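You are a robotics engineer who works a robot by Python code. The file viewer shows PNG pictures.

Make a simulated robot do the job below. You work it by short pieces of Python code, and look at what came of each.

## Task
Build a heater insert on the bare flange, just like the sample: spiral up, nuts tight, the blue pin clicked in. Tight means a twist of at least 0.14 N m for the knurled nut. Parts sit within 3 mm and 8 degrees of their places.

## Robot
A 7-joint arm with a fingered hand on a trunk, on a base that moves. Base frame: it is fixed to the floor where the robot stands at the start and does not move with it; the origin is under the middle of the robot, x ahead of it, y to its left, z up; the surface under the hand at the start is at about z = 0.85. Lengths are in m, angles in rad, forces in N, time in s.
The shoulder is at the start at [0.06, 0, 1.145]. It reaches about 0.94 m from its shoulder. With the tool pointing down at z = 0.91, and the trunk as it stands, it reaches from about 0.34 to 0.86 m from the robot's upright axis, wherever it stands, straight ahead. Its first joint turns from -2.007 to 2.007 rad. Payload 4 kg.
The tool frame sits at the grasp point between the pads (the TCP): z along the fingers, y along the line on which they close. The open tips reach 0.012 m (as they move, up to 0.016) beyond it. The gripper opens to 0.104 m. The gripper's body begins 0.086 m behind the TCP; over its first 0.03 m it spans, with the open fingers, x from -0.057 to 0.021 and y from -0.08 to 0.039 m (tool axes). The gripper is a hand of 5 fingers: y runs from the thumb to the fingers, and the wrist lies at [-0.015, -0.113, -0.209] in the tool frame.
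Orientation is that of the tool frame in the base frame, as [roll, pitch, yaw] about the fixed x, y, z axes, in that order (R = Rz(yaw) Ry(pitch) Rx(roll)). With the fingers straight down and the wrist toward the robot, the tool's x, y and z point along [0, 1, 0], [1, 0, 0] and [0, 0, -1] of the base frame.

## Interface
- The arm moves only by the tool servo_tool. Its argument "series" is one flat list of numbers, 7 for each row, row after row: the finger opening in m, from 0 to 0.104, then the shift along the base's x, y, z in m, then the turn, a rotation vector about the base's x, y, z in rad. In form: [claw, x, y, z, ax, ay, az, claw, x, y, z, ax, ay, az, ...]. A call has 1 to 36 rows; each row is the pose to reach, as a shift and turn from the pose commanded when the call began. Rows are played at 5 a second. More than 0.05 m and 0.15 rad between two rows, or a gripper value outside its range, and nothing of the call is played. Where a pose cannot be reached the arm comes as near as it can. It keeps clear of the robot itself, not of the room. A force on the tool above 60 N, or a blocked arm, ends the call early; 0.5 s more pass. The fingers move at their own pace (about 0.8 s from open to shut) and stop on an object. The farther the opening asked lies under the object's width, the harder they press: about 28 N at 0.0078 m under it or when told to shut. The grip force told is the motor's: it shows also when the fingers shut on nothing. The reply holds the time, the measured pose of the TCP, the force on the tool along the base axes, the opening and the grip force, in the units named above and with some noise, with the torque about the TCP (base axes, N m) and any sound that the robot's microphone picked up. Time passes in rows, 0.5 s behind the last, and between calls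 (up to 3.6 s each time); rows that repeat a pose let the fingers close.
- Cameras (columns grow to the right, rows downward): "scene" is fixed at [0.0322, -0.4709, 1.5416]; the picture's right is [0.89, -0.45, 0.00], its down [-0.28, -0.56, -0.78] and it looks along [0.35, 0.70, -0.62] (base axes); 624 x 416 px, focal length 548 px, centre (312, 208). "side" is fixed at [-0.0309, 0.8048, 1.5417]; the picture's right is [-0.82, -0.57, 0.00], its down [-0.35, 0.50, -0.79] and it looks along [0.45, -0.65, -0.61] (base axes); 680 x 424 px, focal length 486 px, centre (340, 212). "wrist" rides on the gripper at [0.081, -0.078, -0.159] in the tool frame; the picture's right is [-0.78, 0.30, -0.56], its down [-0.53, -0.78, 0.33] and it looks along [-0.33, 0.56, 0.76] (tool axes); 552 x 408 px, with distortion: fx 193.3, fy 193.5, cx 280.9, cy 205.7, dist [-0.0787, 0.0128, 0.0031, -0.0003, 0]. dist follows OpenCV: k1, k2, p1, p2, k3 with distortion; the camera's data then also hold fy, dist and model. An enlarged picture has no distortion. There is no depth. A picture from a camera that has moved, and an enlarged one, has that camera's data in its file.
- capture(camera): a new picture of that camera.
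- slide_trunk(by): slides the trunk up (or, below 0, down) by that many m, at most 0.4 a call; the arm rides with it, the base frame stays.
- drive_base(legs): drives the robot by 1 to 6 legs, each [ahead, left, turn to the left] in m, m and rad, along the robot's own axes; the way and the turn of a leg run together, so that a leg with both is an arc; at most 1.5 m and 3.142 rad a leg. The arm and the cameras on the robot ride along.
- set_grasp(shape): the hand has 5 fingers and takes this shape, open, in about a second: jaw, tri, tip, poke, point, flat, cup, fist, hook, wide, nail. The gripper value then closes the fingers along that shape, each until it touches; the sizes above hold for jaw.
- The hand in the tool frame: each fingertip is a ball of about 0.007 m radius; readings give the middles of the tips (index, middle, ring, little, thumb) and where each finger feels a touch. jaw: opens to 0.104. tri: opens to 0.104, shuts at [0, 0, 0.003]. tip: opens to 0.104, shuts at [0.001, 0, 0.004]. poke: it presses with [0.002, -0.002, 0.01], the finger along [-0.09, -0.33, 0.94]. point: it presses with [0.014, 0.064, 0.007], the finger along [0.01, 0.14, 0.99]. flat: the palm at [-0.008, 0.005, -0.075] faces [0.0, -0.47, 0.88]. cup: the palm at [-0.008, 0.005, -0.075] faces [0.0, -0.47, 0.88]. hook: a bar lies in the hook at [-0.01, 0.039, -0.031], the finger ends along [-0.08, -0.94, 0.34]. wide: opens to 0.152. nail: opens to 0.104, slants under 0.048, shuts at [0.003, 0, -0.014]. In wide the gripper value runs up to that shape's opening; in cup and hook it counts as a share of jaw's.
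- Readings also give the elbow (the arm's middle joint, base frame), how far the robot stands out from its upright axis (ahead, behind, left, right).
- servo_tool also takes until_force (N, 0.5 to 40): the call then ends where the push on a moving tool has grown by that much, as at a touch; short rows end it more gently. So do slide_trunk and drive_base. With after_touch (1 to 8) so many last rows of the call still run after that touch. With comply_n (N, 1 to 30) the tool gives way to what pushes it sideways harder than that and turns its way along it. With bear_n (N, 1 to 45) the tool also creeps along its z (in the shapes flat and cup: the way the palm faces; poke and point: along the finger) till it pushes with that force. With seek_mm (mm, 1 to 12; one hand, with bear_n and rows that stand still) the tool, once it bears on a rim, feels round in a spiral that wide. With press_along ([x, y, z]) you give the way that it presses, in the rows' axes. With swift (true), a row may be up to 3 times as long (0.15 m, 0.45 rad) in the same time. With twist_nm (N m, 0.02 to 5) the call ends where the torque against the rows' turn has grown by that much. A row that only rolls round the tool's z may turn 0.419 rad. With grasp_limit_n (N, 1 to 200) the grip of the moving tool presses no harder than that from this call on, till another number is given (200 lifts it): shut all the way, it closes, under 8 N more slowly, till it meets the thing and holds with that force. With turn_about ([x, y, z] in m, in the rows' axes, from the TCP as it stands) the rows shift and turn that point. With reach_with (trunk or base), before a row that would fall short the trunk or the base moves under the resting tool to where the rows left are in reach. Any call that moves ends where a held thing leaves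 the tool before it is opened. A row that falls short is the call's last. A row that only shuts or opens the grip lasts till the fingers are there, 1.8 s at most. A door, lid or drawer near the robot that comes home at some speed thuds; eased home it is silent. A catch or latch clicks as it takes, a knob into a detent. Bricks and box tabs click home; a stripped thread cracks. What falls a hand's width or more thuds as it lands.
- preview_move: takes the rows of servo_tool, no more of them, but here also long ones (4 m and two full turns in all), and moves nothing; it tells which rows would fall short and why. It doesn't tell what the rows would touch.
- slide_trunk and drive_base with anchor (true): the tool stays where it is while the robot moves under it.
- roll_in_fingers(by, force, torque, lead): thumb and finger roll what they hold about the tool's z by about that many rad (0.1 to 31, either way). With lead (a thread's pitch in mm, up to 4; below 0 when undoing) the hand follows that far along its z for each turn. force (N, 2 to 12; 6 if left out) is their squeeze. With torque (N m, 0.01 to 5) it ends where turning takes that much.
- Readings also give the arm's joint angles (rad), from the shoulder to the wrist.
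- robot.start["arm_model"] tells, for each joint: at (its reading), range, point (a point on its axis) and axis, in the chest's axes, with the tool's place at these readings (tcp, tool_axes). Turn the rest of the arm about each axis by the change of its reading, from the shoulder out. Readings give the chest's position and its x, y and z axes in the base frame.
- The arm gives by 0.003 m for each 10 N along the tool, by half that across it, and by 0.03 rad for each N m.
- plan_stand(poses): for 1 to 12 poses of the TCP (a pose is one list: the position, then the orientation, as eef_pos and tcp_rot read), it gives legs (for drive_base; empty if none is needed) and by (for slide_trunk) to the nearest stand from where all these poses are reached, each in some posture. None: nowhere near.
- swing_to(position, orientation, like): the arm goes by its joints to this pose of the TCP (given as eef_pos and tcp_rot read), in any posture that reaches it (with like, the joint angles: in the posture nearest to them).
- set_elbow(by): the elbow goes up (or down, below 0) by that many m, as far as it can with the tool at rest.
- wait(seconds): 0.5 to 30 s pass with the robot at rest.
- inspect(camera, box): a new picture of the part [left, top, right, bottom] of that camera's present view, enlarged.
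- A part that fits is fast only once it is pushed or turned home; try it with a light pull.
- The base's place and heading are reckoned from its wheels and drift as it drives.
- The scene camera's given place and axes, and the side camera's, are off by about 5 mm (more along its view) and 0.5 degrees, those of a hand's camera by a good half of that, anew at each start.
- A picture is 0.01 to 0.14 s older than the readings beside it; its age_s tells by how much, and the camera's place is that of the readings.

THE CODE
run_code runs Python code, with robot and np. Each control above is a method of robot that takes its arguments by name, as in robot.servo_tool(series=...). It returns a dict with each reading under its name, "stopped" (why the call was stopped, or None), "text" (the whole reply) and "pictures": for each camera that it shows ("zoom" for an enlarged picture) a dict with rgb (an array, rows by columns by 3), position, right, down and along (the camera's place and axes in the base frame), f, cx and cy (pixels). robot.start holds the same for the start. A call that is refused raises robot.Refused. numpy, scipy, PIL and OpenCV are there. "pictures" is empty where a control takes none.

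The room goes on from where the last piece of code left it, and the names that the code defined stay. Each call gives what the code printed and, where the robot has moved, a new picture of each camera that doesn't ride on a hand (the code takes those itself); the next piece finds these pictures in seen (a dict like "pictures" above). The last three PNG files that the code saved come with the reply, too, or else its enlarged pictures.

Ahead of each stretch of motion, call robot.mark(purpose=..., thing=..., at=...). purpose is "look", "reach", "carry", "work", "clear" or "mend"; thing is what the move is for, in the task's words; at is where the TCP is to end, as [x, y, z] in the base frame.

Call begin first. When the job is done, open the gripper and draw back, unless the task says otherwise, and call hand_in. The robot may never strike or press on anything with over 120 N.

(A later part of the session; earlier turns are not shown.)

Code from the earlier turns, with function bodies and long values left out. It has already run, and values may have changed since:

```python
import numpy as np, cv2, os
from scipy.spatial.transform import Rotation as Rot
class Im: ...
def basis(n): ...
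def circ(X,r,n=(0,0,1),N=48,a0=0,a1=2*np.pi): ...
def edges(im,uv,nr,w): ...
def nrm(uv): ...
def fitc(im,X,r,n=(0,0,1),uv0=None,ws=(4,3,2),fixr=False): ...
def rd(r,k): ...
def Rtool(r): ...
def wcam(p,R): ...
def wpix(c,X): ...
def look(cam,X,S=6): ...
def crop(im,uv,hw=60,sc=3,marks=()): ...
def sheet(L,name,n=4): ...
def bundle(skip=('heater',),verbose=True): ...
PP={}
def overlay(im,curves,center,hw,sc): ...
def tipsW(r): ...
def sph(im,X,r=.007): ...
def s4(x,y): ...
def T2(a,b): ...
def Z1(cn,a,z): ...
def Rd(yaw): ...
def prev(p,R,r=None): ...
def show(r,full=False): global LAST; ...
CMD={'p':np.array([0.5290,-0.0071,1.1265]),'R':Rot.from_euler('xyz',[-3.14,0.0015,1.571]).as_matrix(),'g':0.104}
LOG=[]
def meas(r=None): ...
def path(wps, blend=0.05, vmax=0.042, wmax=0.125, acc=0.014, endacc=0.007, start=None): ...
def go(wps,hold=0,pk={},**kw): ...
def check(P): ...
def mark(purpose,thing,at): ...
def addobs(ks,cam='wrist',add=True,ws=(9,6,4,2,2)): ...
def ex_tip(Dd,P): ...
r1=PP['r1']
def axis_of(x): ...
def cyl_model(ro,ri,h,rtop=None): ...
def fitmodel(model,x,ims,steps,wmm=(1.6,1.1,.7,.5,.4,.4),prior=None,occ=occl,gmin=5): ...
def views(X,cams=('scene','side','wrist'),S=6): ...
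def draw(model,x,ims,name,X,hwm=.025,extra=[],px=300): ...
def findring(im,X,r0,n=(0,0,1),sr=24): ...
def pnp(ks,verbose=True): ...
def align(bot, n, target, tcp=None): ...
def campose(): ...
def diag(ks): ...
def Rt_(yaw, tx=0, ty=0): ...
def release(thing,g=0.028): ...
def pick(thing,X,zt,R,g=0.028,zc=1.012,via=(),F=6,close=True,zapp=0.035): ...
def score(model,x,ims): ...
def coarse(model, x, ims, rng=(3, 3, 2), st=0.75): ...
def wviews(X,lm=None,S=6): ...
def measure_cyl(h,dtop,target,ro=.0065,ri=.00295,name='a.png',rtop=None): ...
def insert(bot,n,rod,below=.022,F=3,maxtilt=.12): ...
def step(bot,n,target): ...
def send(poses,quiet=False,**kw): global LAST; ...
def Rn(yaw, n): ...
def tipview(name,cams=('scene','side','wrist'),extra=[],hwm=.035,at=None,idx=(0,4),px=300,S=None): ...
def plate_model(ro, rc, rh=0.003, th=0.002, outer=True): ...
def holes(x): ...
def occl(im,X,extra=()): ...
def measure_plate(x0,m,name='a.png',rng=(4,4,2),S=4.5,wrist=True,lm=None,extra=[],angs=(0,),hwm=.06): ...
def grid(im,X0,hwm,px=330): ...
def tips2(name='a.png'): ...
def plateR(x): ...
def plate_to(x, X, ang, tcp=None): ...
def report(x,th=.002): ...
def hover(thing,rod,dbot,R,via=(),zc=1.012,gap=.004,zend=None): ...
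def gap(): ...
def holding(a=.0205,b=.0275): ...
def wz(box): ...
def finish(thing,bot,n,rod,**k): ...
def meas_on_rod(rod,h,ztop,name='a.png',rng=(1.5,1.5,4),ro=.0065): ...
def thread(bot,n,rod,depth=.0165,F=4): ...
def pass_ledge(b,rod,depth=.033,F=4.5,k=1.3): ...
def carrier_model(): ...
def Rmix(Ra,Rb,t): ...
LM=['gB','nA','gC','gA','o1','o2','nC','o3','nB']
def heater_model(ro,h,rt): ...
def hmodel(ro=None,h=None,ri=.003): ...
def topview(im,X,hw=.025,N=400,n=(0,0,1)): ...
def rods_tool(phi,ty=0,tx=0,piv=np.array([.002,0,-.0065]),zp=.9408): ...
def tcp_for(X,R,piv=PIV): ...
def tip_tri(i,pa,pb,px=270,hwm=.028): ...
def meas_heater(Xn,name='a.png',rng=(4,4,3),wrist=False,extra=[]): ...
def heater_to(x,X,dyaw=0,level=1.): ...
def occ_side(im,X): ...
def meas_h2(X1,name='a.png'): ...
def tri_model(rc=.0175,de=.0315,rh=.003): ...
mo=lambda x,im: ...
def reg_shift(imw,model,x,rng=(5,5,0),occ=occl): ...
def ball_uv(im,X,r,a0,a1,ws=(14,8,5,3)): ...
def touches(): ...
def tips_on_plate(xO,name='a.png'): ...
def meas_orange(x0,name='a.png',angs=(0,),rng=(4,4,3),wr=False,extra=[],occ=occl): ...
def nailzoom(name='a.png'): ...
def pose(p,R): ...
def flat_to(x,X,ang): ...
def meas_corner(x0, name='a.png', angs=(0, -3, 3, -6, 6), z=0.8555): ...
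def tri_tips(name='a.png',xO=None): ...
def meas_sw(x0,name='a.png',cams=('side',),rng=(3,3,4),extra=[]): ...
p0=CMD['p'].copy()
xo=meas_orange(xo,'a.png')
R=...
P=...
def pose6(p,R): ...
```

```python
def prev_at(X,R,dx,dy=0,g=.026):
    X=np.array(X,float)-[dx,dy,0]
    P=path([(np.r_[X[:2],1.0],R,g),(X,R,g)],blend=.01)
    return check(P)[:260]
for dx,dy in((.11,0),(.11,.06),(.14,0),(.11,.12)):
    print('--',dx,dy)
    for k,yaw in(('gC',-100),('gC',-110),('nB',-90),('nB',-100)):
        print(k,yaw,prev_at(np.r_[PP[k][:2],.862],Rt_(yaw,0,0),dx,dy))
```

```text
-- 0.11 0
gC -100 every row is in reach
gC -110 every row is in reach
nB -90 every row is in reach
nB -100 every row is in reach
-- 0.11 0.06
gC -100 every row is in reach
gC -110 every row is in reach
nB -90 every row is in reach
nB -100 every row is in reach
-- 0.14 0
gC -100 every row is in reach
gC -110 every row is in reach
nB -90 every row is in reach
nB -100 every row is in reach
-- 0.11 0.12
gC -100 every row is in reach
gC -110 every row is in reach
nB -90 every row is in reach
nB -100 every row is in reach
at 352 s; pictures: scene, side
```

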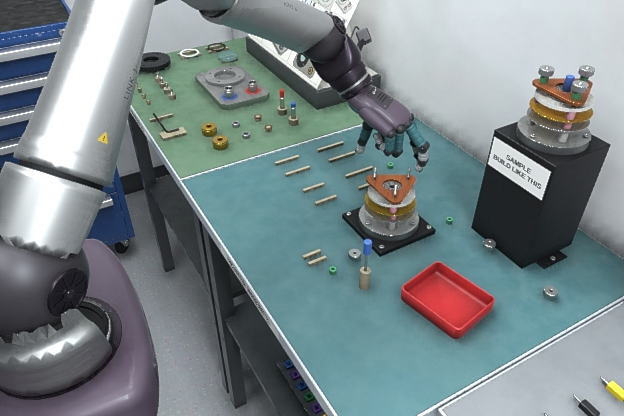

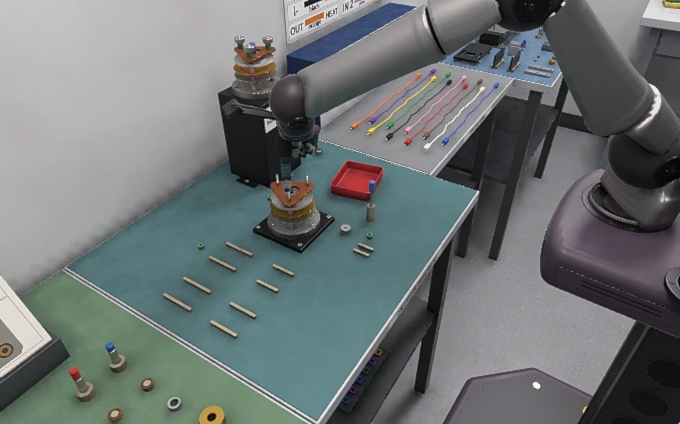

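```python
mark('reach','green spacer',np.r_[PP['gB'][:2],.8625])
LAST=robot.set_grasp(shape='tip'); CMD['g']=.104
LAST=robot.drive_base(legs=[[0.107,0,0]]); show(LAST); CMD['p'],CMD['R']=meas()
print([l for l in LAST['text'].split('\n') if l.startswith('robot x') or l.startswith('chest')])
tips2('a.png')
d,O=pnp(LM,verbose=False); print(d,len(O))
```

```text
time_s: 354.4 | eef_pos: [0.6303, 0.1928, 1.0103] | tcp_rot: [3.1, -0.08, 0.607] | wrist_force: [-0.3, 0.4, -0.4] | wrist_torque: [0.01, 0.02, -0.01] | gripper_width: 0.1005 | grasp_force: 0.0 | fingertips: [[0.0002, 0.0559, 0.0036], [-0.0095, -0.0027, -0.047], [-0.0247, -0.006, -0.0558], [-0.0374, -0.008, -0.0621], [0.0001, -0.06, 0.0018]]
['robot x, y, heading: [-0.0035, -0.0027, 0.003]', 'chest position: [-0.0016, 0.0012, 1.149]', 'chest axes: [[1.0, -0.002, -0.0016], [0.002, 1.0, -0.0016], [0.0016, 0.0016, 1.0]]']
[-0.0007  0.0017 -0.0019  0.0018  0.0004  0.0036] 5
at 354 s; pictures: scene, side, a.png
```

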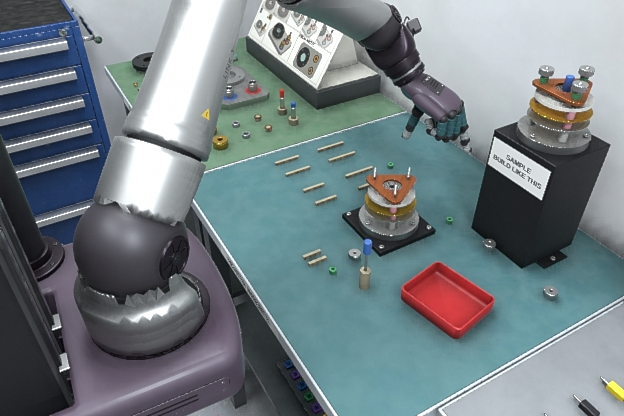

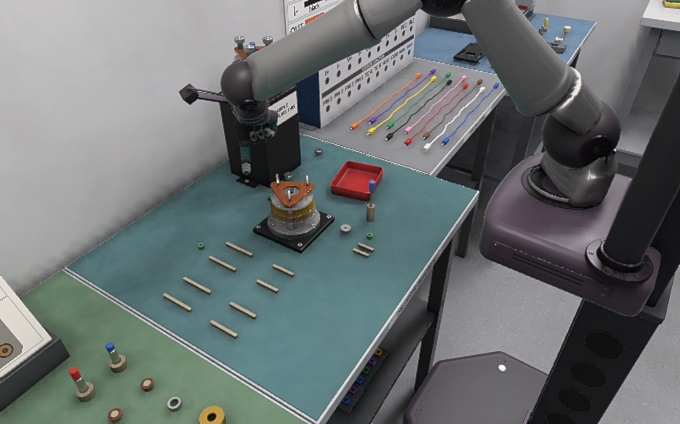

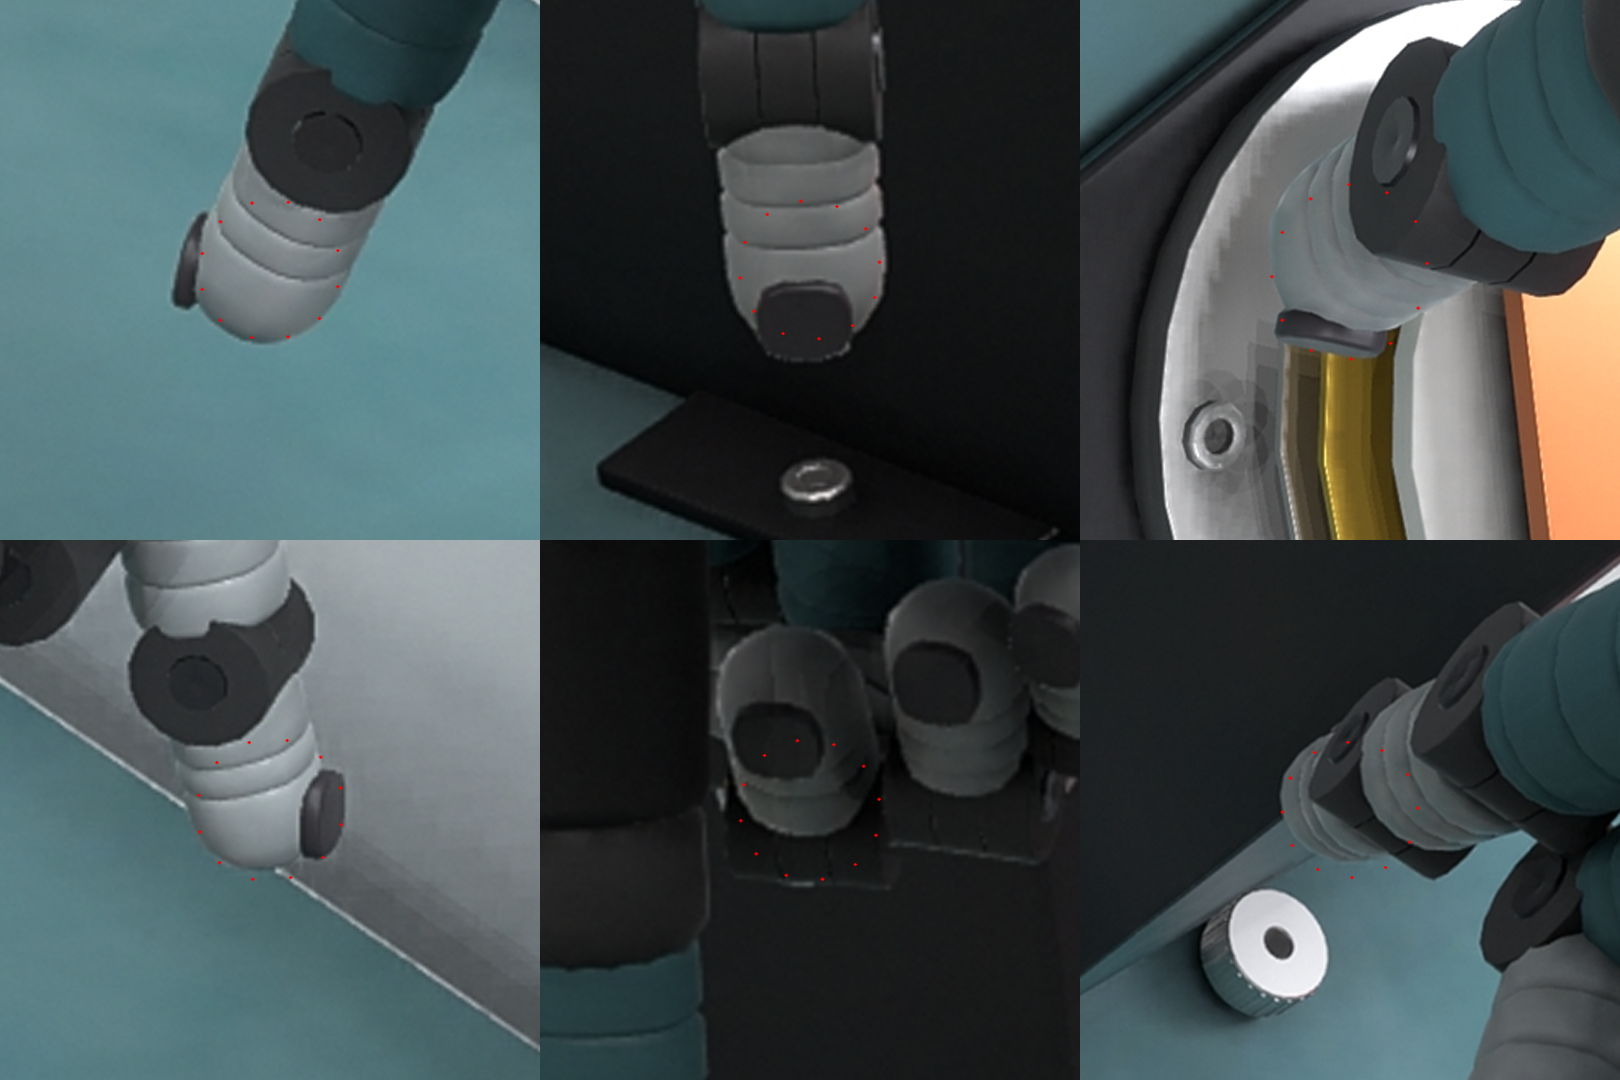

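```python
def reach(thing,X,zt,R,g=.026,via=(),zapp=.05,blend=.04,**kw):
    tgt=np.r_[X[:2],zt]
    wps=list(via)+[(tgt+[0,0,zapp],R,g),(tgt,R,g)]
    P=path(wps,blend=blend); t=check(P)
    if 'every row' not in t: print(t); return None
    mark('reach',thing,tgt)
    while P:
        r=send(P[:36],**kw); P=P[36:]
        if r['stopped']: print('STOP',r['stopped']); break
    return r
def pinchview(X,name='a.png',hwm=.03,S=6,extra=()):
    T=tipsW(LAST); L=[]
    for im in views(X,S=S):
        hw=im.c['f']*hwm/np.linalg.norm(im.c['p']-X)
        L.append(overlay(im,[sph(im,T[4],.0078)[::2],sph(im,T[0],.0064)[::2]]+list(extra),X,hw,320/hw))
    sheet(L,name,3)
R=Rt_(10,0,0)
reach('green spacer',PP['gB'],.8645,R,via=[(np.array([.635,.27,1.0]),Rt_(-25,0,0),.05)],zapp=.06)
pinchview(PP['gB'],extra=[circ(PP['gB'],.0065,N=16)]); print(tipsW(LAST)[[0,4]])
```

```text
time_s: 357.8 | eef_pos: [0.648, 0.3513, 0.8639] | tcp_rot: [-3.14, -0.002, 1.739] | wrist_force: [0.2, -0.1, 0.7] | wrist_torque: [-0.02, 0.0, 0.01] | gripper_width: 0.0245 | grasp_force: 0.0 | fingertips: [[0.0004, 0.0198, 0.0043], [-0.009, -0.0043, -0.0465], [-0.025, -0.0078, -0.0557], [-0.0358, -0.0072, -0.0616], [-0.0004, -0.0212, 0.0029]] | joints allow a turn about the tool's z of: [1.222, -1.745]
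[[0.6674 0.355  0.8596]
 [0.6272 0.3474 0.861 ]]
at 358 s; pictures: scene, side, a.png
```

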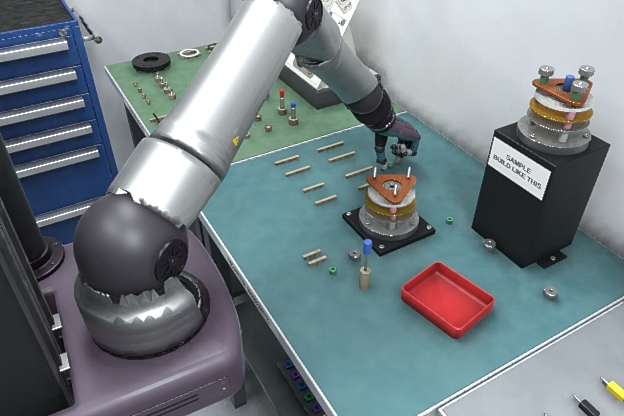

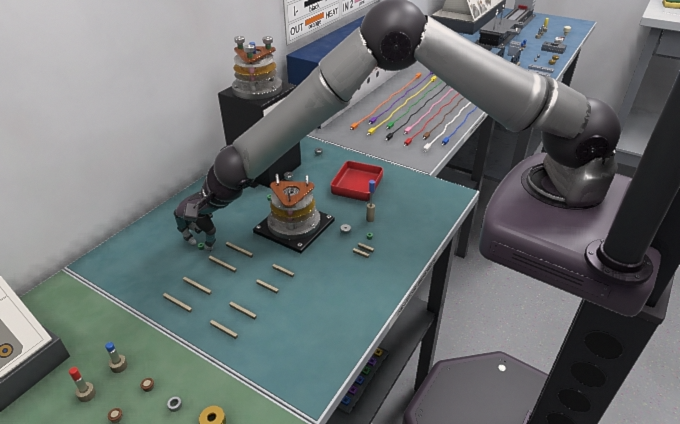

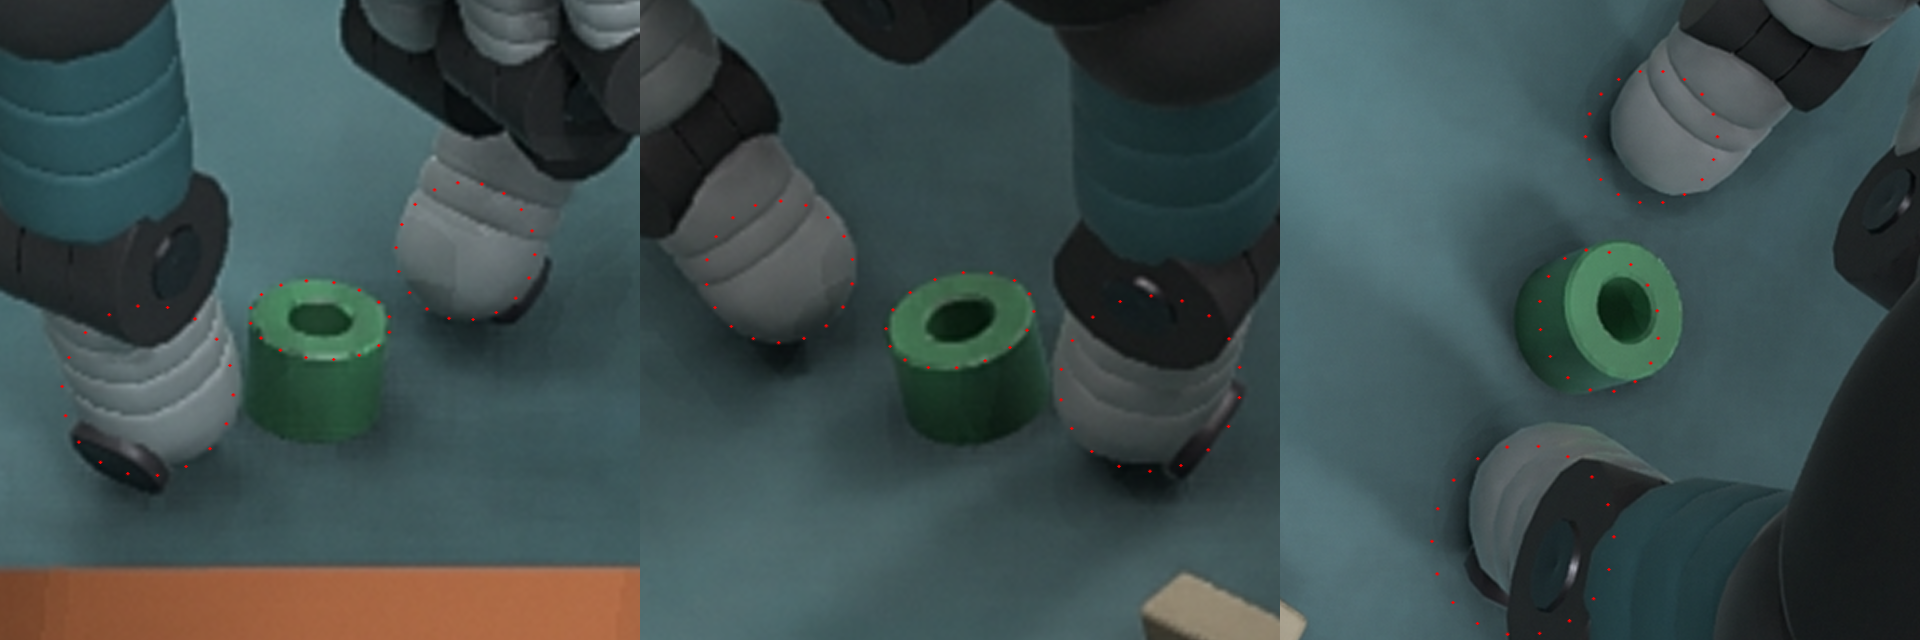

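```python
p=CMD['p']+[.0005,-.0007,-.0014]; R=CMD['R']
r=send([(p,R,.022),(p,R,0),(p,R,0)],grasp_limit_n=6)
print(gap(),touches(),tipsW(LAST)[[0,4]])
pinchview(PP['gB'],extra=[circ(PP['gB'],.0065,N=16)])
pt,Rt=meas()
def gridT(im,x,ys,zs):
    return [np.array([pt+Rt@np.array([x,y,z]) for z in np.arange(-.2,.011,.002)]) for y in ys]+[np.array([pt+Rt@np.array([x,y,z]) for y in np.arange(-.1,.061,.002)]) for z in zs]
L=[]
for cn in('scene','side'):
    X=pt+Rt@np.array([0,-.01,-.07]); im=look(cn,X,S=3); hw=im.c['f']*.11/np.linalg.norm(im.c['p']-X)
    L.append(overlay(im,gridT(im,.005,[-.06,-.04,0,.04],[0,-.04,-.08,-.12]),X,hw,420/hw))
sheet(L,'b.png',2)
```

```text
time_s: 359.7 | eef_pos: [0.6498, 0.3505, 0.863] | tcp_rot: [-3.14, -0.002, 1.739] | wrist_force: [0.2, 0.2, 0.7] | mean force: [-0.09, 0.11, 1.07] | wrist_torque: [0.0, 0.02, 0.03] | gripper_width: 0.0078 | grasp_force: 6.0 | fingertips: [[0.0011, 0.0095, 0.0043], [-0.0098, -0.0028, -0.0537], [-0.0247, -0.0068, -0.0627], [-0.036, -0.0081, -0.0677], [-0.0004, -0.013, 0.0033]] | touch: [[0.0009, 0.0046, 0.005], -, -, -, [0.0002, -0.008, 0.002]] | joints allow a turn about the tool's z of: [1.222, -1.745]
0.022572106680591425 [[-0.2, -4.9, 0.7], None, None, None, [0.6, 5.0, -1.3]] [[0.659  0.3532 0.8587]
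 [0.637  0.3479 0.8597]]
at 360 s; pictures: scene, side, a.png, b.png
```

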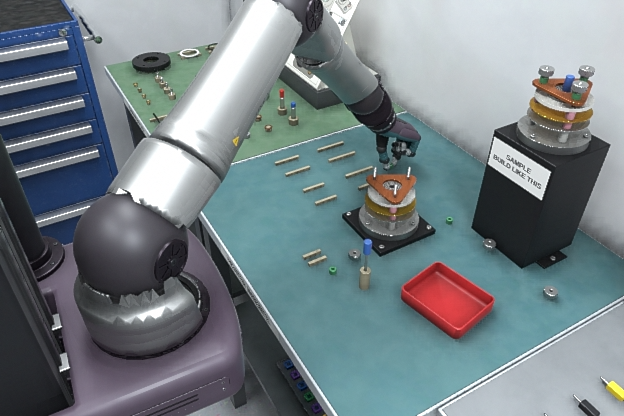

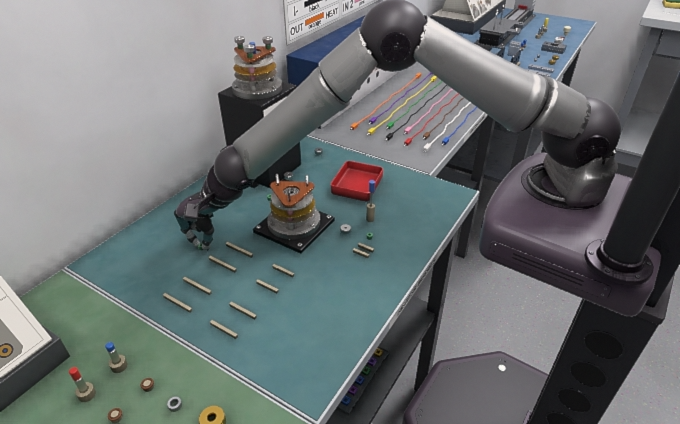

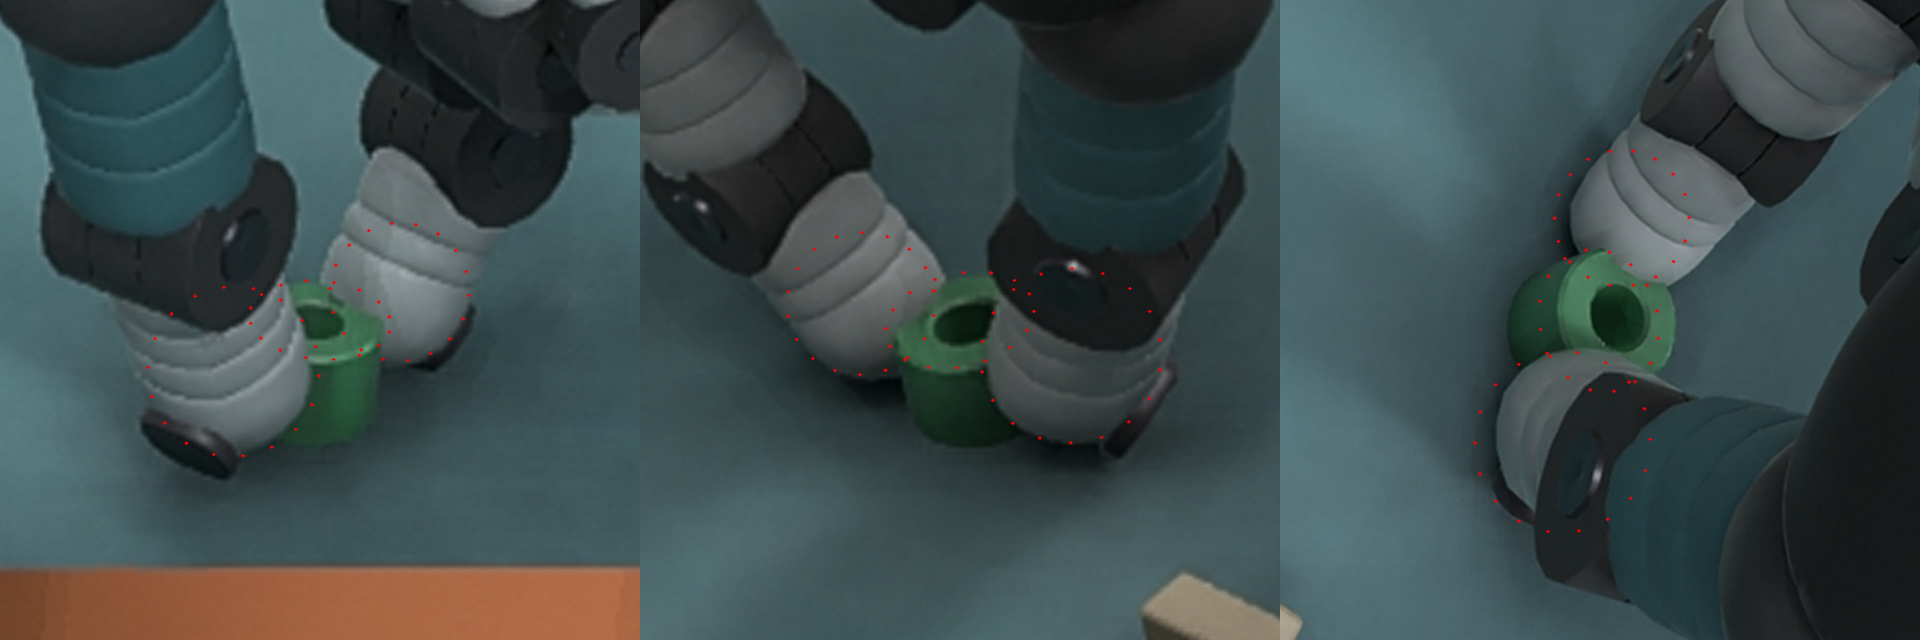

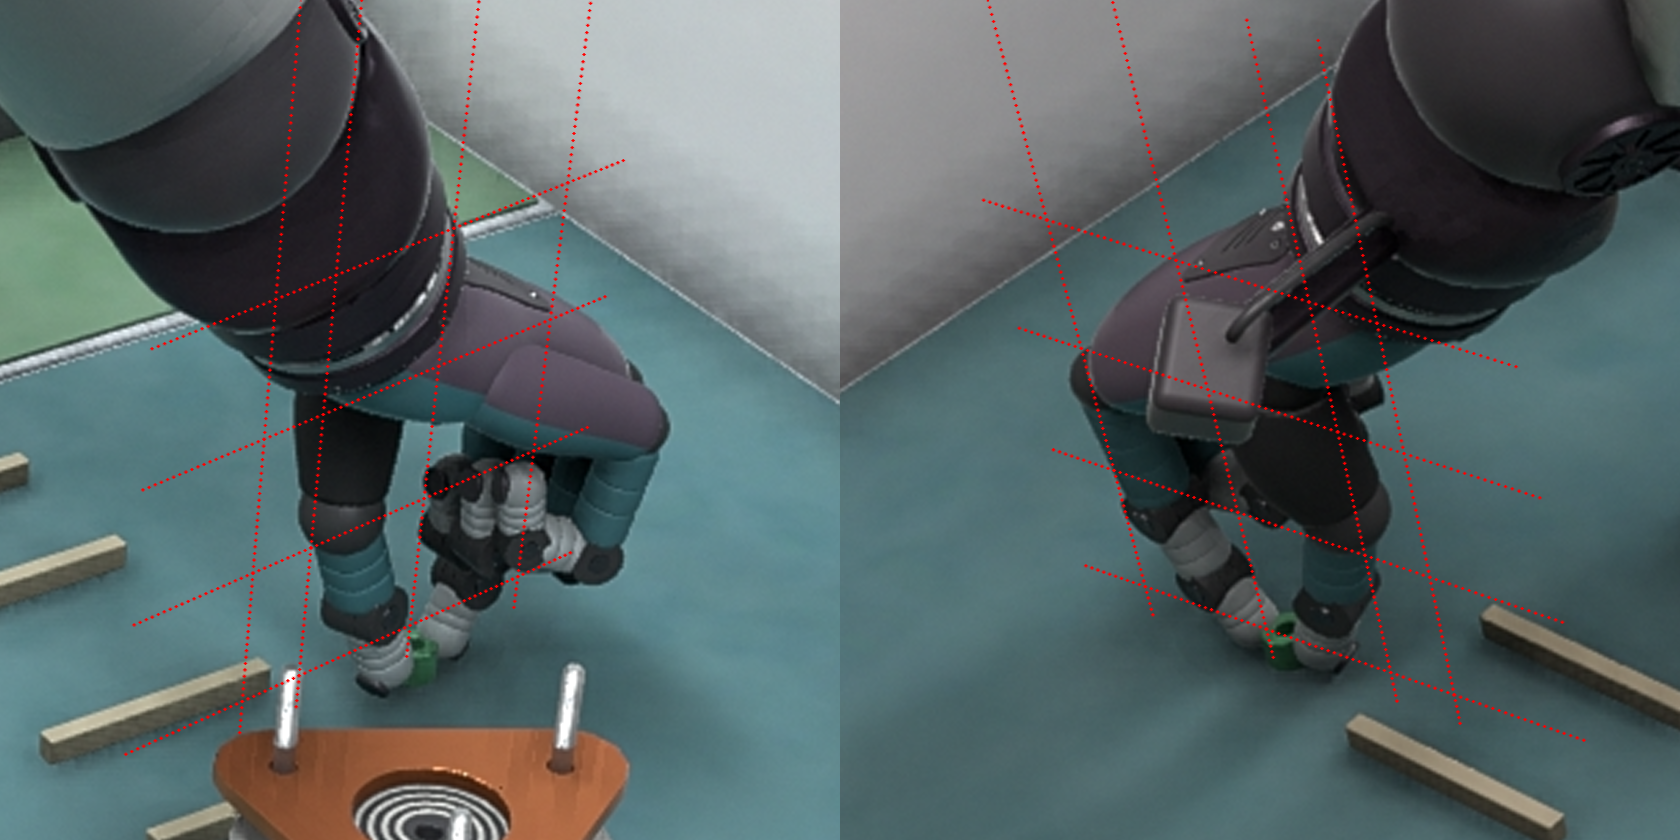

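```python
LM=['nA','gC','gA','nC','nB']
def carry(thing,rod,off,R,via=(),zc=1.012,gapz=.004,zend=None,lift=.06,blend=None):
    # off: held part's bottom centre in the tool frame
    p0=CMD['p']; tgt=np.r_[rod[:2],rod[2]+gapz]-R@off
    wps=[(p0+[0,0,lift],None,0)]+list(via)+[(np.r_[tgt[:2],zc],R,0),(tgt,R,0)]
    P=path(wps,blend=blend or [.035]+[.04]*len(via)+[.012]); t=check(P)
    if 'every row' not in t: print(t); return None
    mark('carry',thing,np.r_[rod[:2],zend or rod[2]-.015]); P=P+[P[-1]]
    while P:
        r=send(P[:36]); P=P[36:]
        if r['stopped']: print('STOP',r['stopped']); break
    return r
def meas_cyl2(h,top,target,ro=.0065,ri=.00295,name='a.png',rng=(3,3,2),cams=('scene','side')):
    m=cyl_model(ro,ri,h); ims=views(top-[0,0,h/2],cams=cams); x0=coarse(m,np.r_[top,0,0],ims,rng,.5)
    best=None
    for tl in ((0,0),(.07,0),(-.07,0),(0,.07),(0,-.07)):
        x,info=fitmodel(m,np.r_[x0[:3],tl],ims,[1e-3]*3+[.05]*2,wmm=(1.1,.7,.5,.4,.4)); sc=score(m,x,ims)
        if best is None or sc>best[0]: best=(sc,x,info)
    _,x,info=best; n=axis_of(x); bot=x[:3]-n*h
    print('bottom-target mm',np.round((bot-target)*1000,2),'tilt deg',np.round(np.degrees(x[3:]),1),info)
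    iw=look('wrist',top)
    draw(m,x,ims+([iw] if iw else []),name,top-[0,0,h/2],extra=[circ(target,.00146,N=10)],px=280)
    return bot,n
pt,Rt=meas(); off=Rt.T@(np.r_[PP['gB'][:2],.8503]-pt); print(off)
carry('green spacer',r1,off,Rt_(0,0,0),via=[(np.array([.60,.30,1.0]),Rt_(5),0)])
pt,Rt=meas(); print(gap(),touches())
bot,n=meas_cyl2(.010,pt+Rt@off+[0,0,.010],r1)
```

```text
[ 0.0004 -0.0014  0.0127]
time_s: 362.5 | eef_pos: [0.5158, 0.2139, 0.9931] | tcp_rot: [-3.135, 0.002, 1.572] | wrist_force: [0.2, 0.1, 0.6] | wrist_torque: [0.03, -0.02, 0.0] | gripper_width: 0.0093 | grasp_force: 5.7 | fingertips: [[0.0011, 0.0095, 0.0043], [-0.009, -0.002, -0.0589], [-0.0249, -0.0045, -0.0652], [-0.0375, -0.0048, -0.0706], [0.0006, -0.0126, 0.0021]] | touch: [[0.0002, 0.005, 0.0043], -, -, -, [0.0002, -0.0064, 0.0033]] | joints allow a turn about the tool's z of: [2.967, -3.84]
0.02221485989152306 [[-0.9, -4.5, 0.0], None, None, None, [-0.4, 6.2, 1.2]]
bottom-target mm [-0.37  0.85  5.26] tilt deg [3.4 0.3] {'med': 0.112, 'n': 106, 'sd': array([ 0.08,  0.06,  0.05, 15.24,  9.94])}
at 362 s; pictures: scene, side, a.png
```

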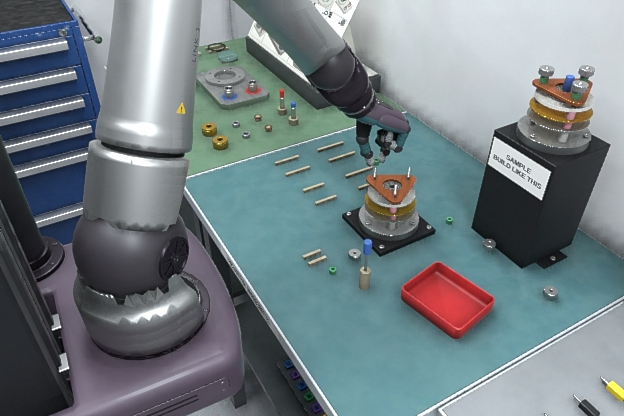

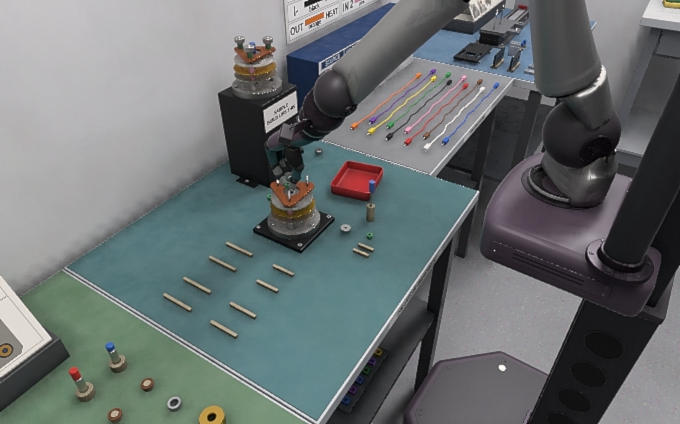

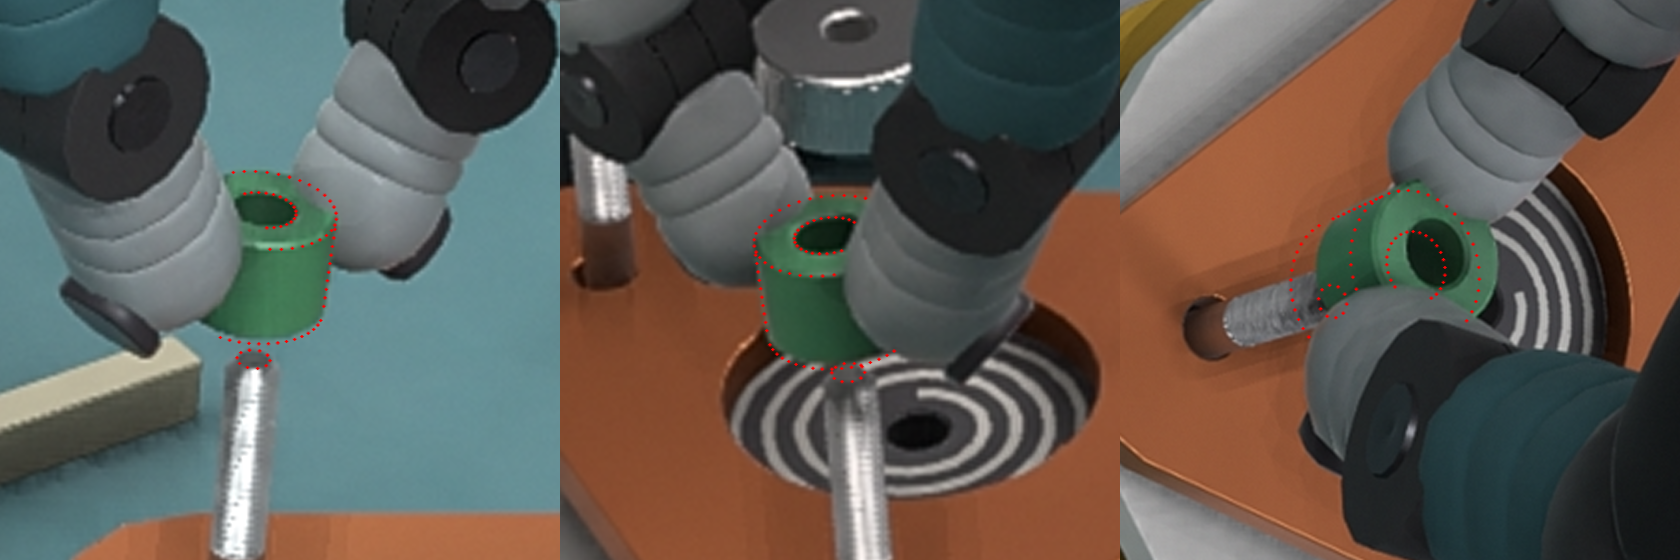

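```python
r=thread(bot,n,r1,depth=.0165,F=4); print(r['stopped'])
bot,n=meas_cyl2(.010,np.r_[r1[:2],r1[2]-.0165+.010],r1,rng=(1.5,1.5,3))
```

```text
time_s: 364.3 | eef_pos: [0.5148, 0.2152, 0.9718] | tcp_rot: [3.086, -0.004, 1.571] | wrist_force: [-0.3, -0.4, -0.3] | wrist_torque: [-0.02, 0.02, -0.01] | gripper_width: 0.0093 | grasp_force: 5.9 | fingertips: [[0.0011, 0.0095, 0.0043], [-0.009, -0.002, -0.0589], [-0.0249, -0.0045, -0.0652], [-0.0375, -0.0048, -0.0706], [0.0006, -0.0126, 0.0021]] | touch: [[0.0016, 0.0053, 0.0038], -, -, -, [0.0, -0.007, 0.0023]] | joints allow a turn about the tool's z of: [2.967, -6.283]
None
bottom-target mm [  0.09   0.39 -15.8 ] tilt deg [-0.9  3.1] {'med': 0.153, 'n': 111, 'sd': array([ 0.09,  0.05,  0.06, 15.14,  9.87])}
at 364 s; pictures: scene, side, a.png
```

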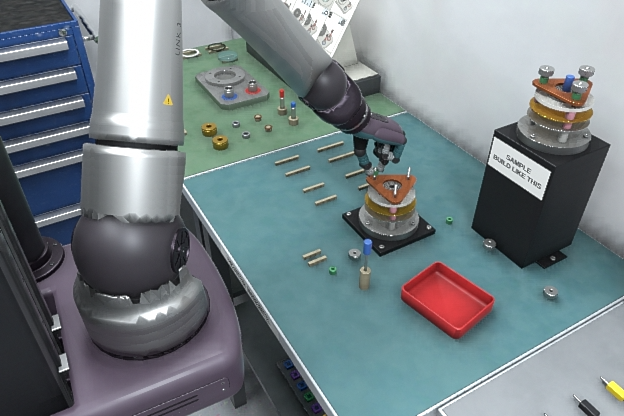

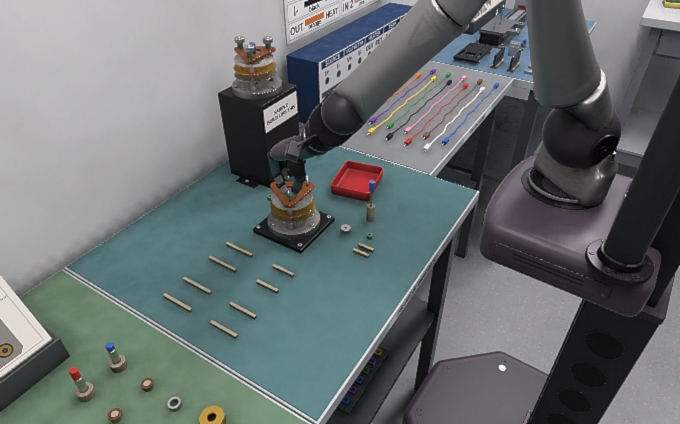

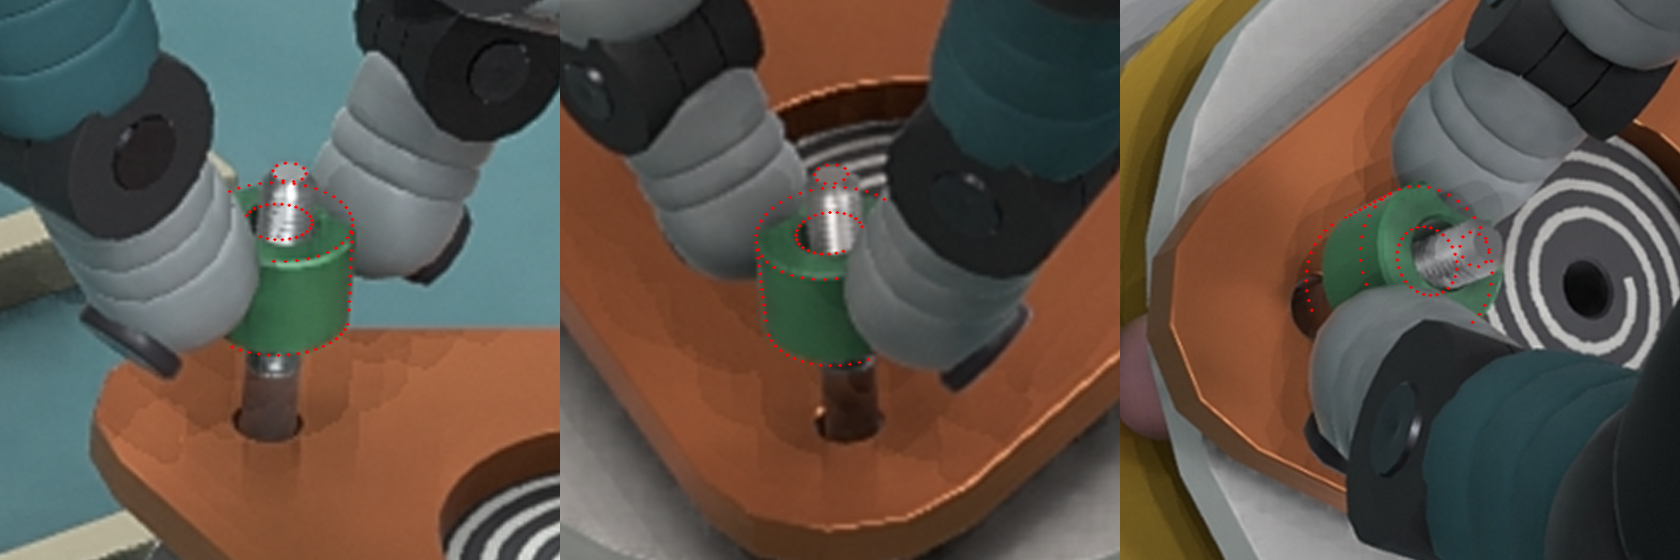

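```python
def seat(bot,n,rod,h=.010,zs=.9494,k=1.3,F=4,slack=.0004):
    p0=CMD['p'].copy(); R=CMD['R']; mid=bot+n*h*.4; d=np.r_[-(mid-rod)[:2]*k,0]; tot=bot[2]-zs-slack
    dz=[.001,.0025]+list(np.linspace(.004,tot,int(np.ceil((tot-.004)/.002))+1))
    return send([(p0+d*min(1,.5+i*.5)-[0,0,z],R,0) for i,z in enumerate(dz)],until_force=F)
r=seat(bot,n,r1); print(r['stopped'])
bot,n=meas_cyl2(.010,np.r_[r1[:2],.9604],np.r_[r1[:2],.9494],rng=(1.5,1.5,7))
```

```text
time_s: 366.2 | eef_pos: [0.5154, 0.2149, 0.961] | tcp_rot: [3.085, -0.004, 1.572] | wrist_force: [-0.3, 0.3, 1.0] | wrist_torque: [0.01, 0.02, 0.01] | gripper_width: 0.0094 | grasp_force: 6.3 | fingertips: [[0.0011, 0.0095, 0.0043], [-0.009, -0.002, -0.0589], [-0.0249, -0.0045, -0.0652], [-0.0375, -0.0048, -0.0706], [0.0006, -0.0126, 0.0021]] | touch: [[0.0012, 0.0044, 0.004], -, -, -, [0.0012, -0.0087, 0.004]] | joints allow a turn about the tool's z of: [2.967, -6.283]
None
bottom-target mm [ 0.06 -0.48  0.61] tilt deg [-0.4  2.9] {'med': 0.137, 'n': 91, 'sd': array([ 0.1 ,  0.06,  0.06, 17.03, 10.34])}
at 366 s; pictures: scene, side, a.png
```

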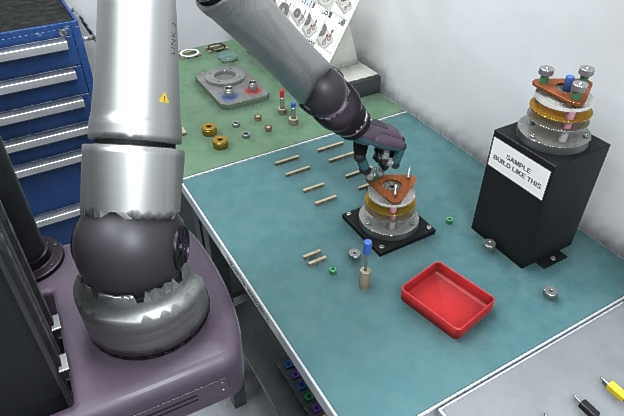

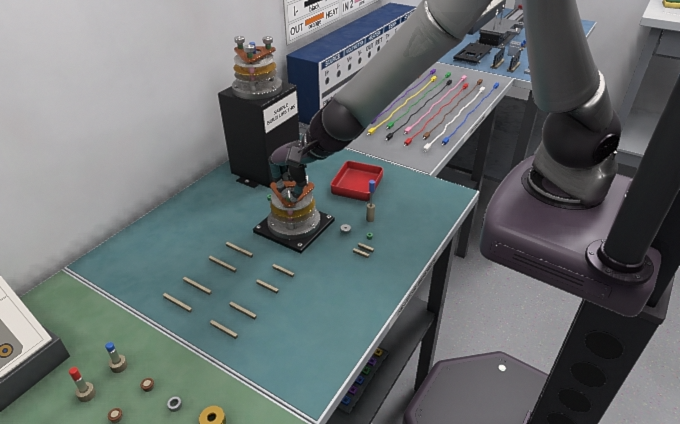

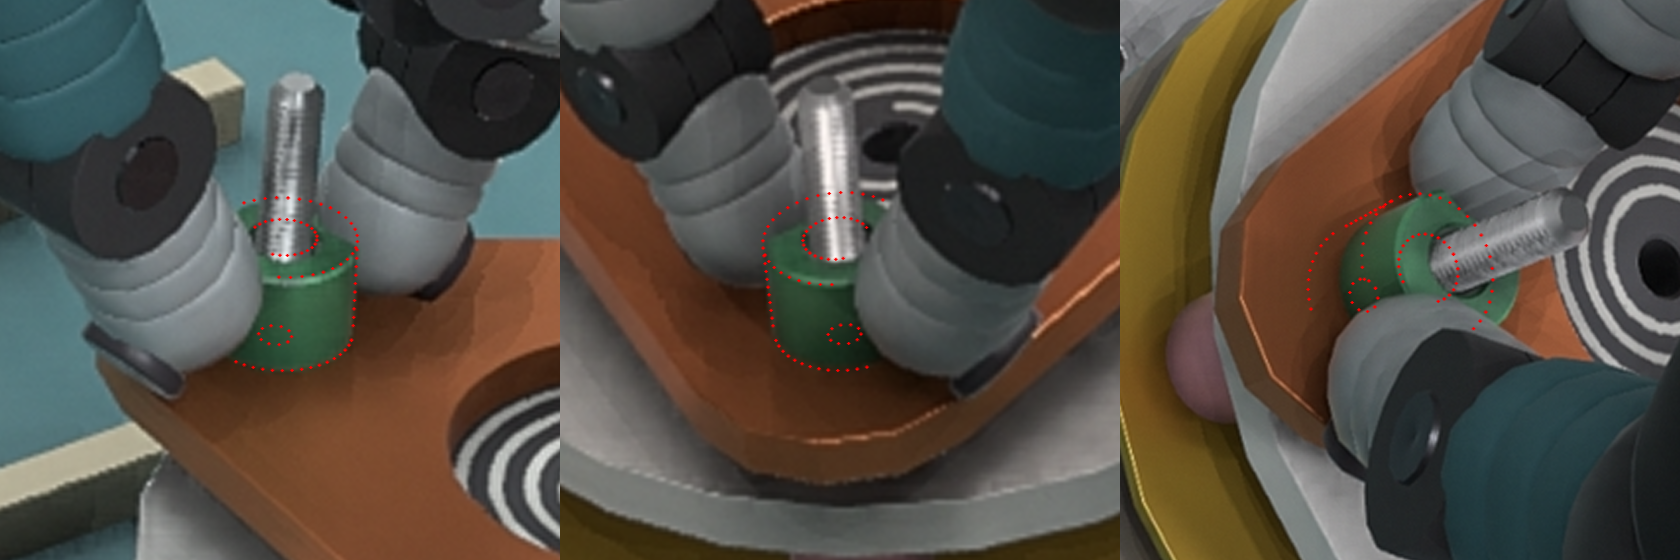

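```python
release('green spacer',.026)
p0=CMD['p'].copy(); R=Rt_(-55,0,0)
X=PP['gA']+np.r_[R[:2,1]*.001,0]
reach('green spacer',X,.8655,R,g=.025,via=[(np.r_[p0[:2],1.012],None,.026),(np.array([.40,.15,1.0]),Rt_(-50),.025)],zapp=.10,blend=[.018,.04,.025])
pinchview(PP['gA'],extra=[circ(PP['gA'],.0065,N=16)]); print(tipsW(LAST)[[0,4]],touches())
```

```text
time_s: 367.6 | eef_pos: [0.5157, 0.2149, 0.9605] | tcp_rot: [3.085, -0.004, 1.572] | wrist_force: [-0.7, 1.2, 0.1] | mean force: [-0.2, -0.07, 0.48] | wrist_torque: [0.01, 0.01, 0.04] | gripper_width: 0.0281 | grasp_force: 0.1 | fingertips: [[0.0006, 0.0203, 0.0042], [-0.0085, -0.004, -0.0509], [-0.0249, -0.0065, -0.0566], [-0.0367, -0.0077, -0.0632], [-0.0001, -0.0209, 0.0035]] | joints allow a turn about the tool's z of: [2.967, -6.283]
time_s: 371.4 | eef_pos: [0.3781, 0.1212, 0.8646] | tcp_rot: [-3.139, -0.003, 0.613] | wrist_force: [0.6, -0.5, 0.3] | wrist_torque: [0.01, -0.01, -0.02] | gripper_width: 0.0226 | grasp_force: 0.0 | fingertips: [[0.0006, 0.0203, 0.0042], [-0.0081, -0.0035, -0.0465], [-0.0246, -0.0075, -0.0552], [-0.0362, -0.008, -0.0616], [-0.0001, -0.0209, 0.0035]] | joints allow a turn about the tool's z of: [2.793, -6.283]
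[[0.3903 0.105  0.8603]
 [0.366  0.1383 0.8612]] None
at 371 s; pictures: scene, side, a.png
```

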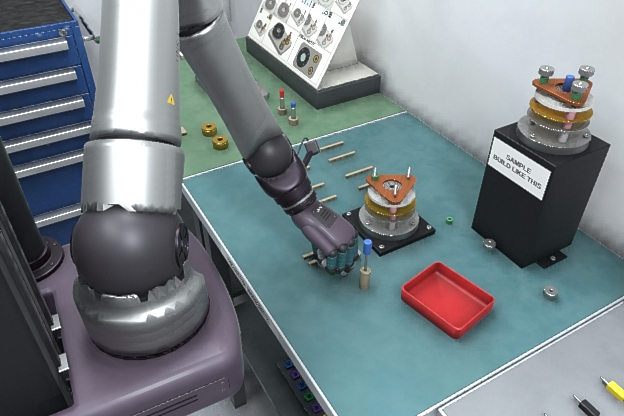

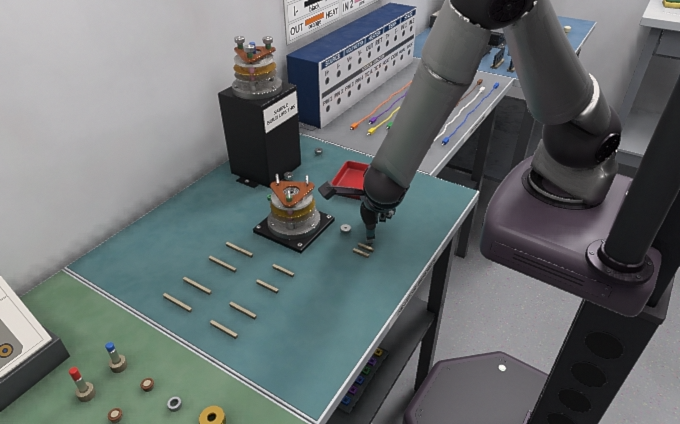

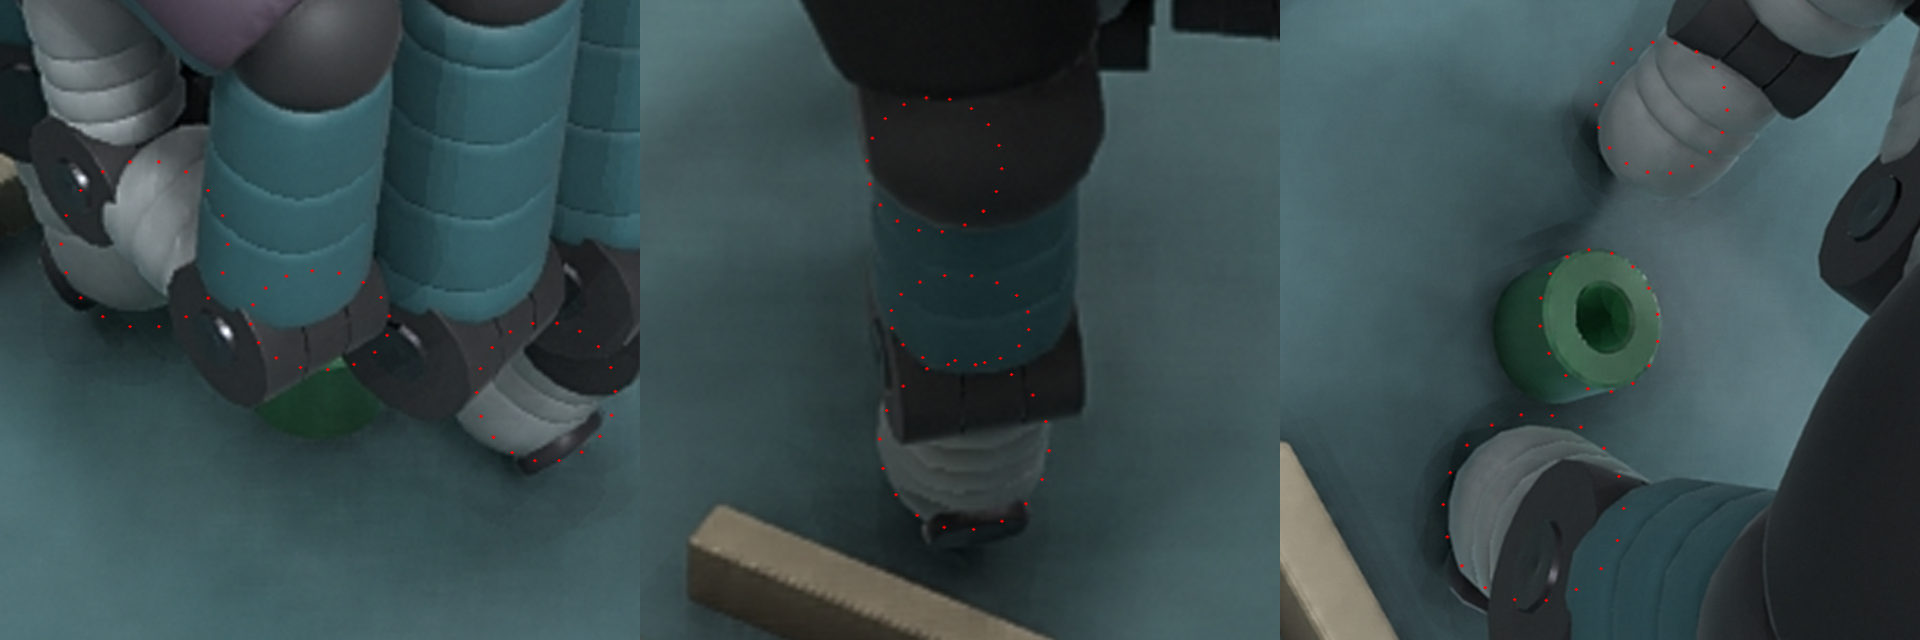

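```python
R=CMD['R']; p=CMD['p']-R[:,0]*.0008-R[:,1]*.0004+[0,0,-.0023]
r=send([(p,R,.022),(p,R,0),(p,R,0)],grasp_limit_n=6)
print(gap(),touches(),tipsW(LAST)[[0,4]])
pinchview(PP['gA'],extra=[circ(PP['gA'],.0065,N=16)])
```

```text
time_s: 373.0 | eef_pos: [0.3769, 0.123, 0.8617] | tcp_rot: [-3.139, -0.003, 0.613] | wrist_force: [1.4, 0.6, 0.5] | mean force: [0.09, 0.08, 0.75] | wrist_torque: [-0.02, -0.02, 0.03] | gripper_width: 0.0072 | grasp_force: 6.0 | fingertips: [[0.0009, 0.0103, 0.0037], [-0.0075, -0.0041, -0.0548], [-0.0256, -0.0066, -0.0613], [-0.0362, -0.007, -0.0667], [0.0005, -0.0131, 0.0033]] | touch: [[0.0007, 0.0059, 0.0049], -, -, -, [0.0014, -0.0085, 0.003]] | joints allow a turn about the tool's z of: [2.793, -6.283]
0.02340683660813652 [[-0.2, -4.4, 1.2], None, None, None, [0.9, 4.6, -0.3]] [[0.3836 0.1151 0.858 ]
 [0.3698 0.134  0.8584]]
at 373 s; pictures: scene, side, a.png
```

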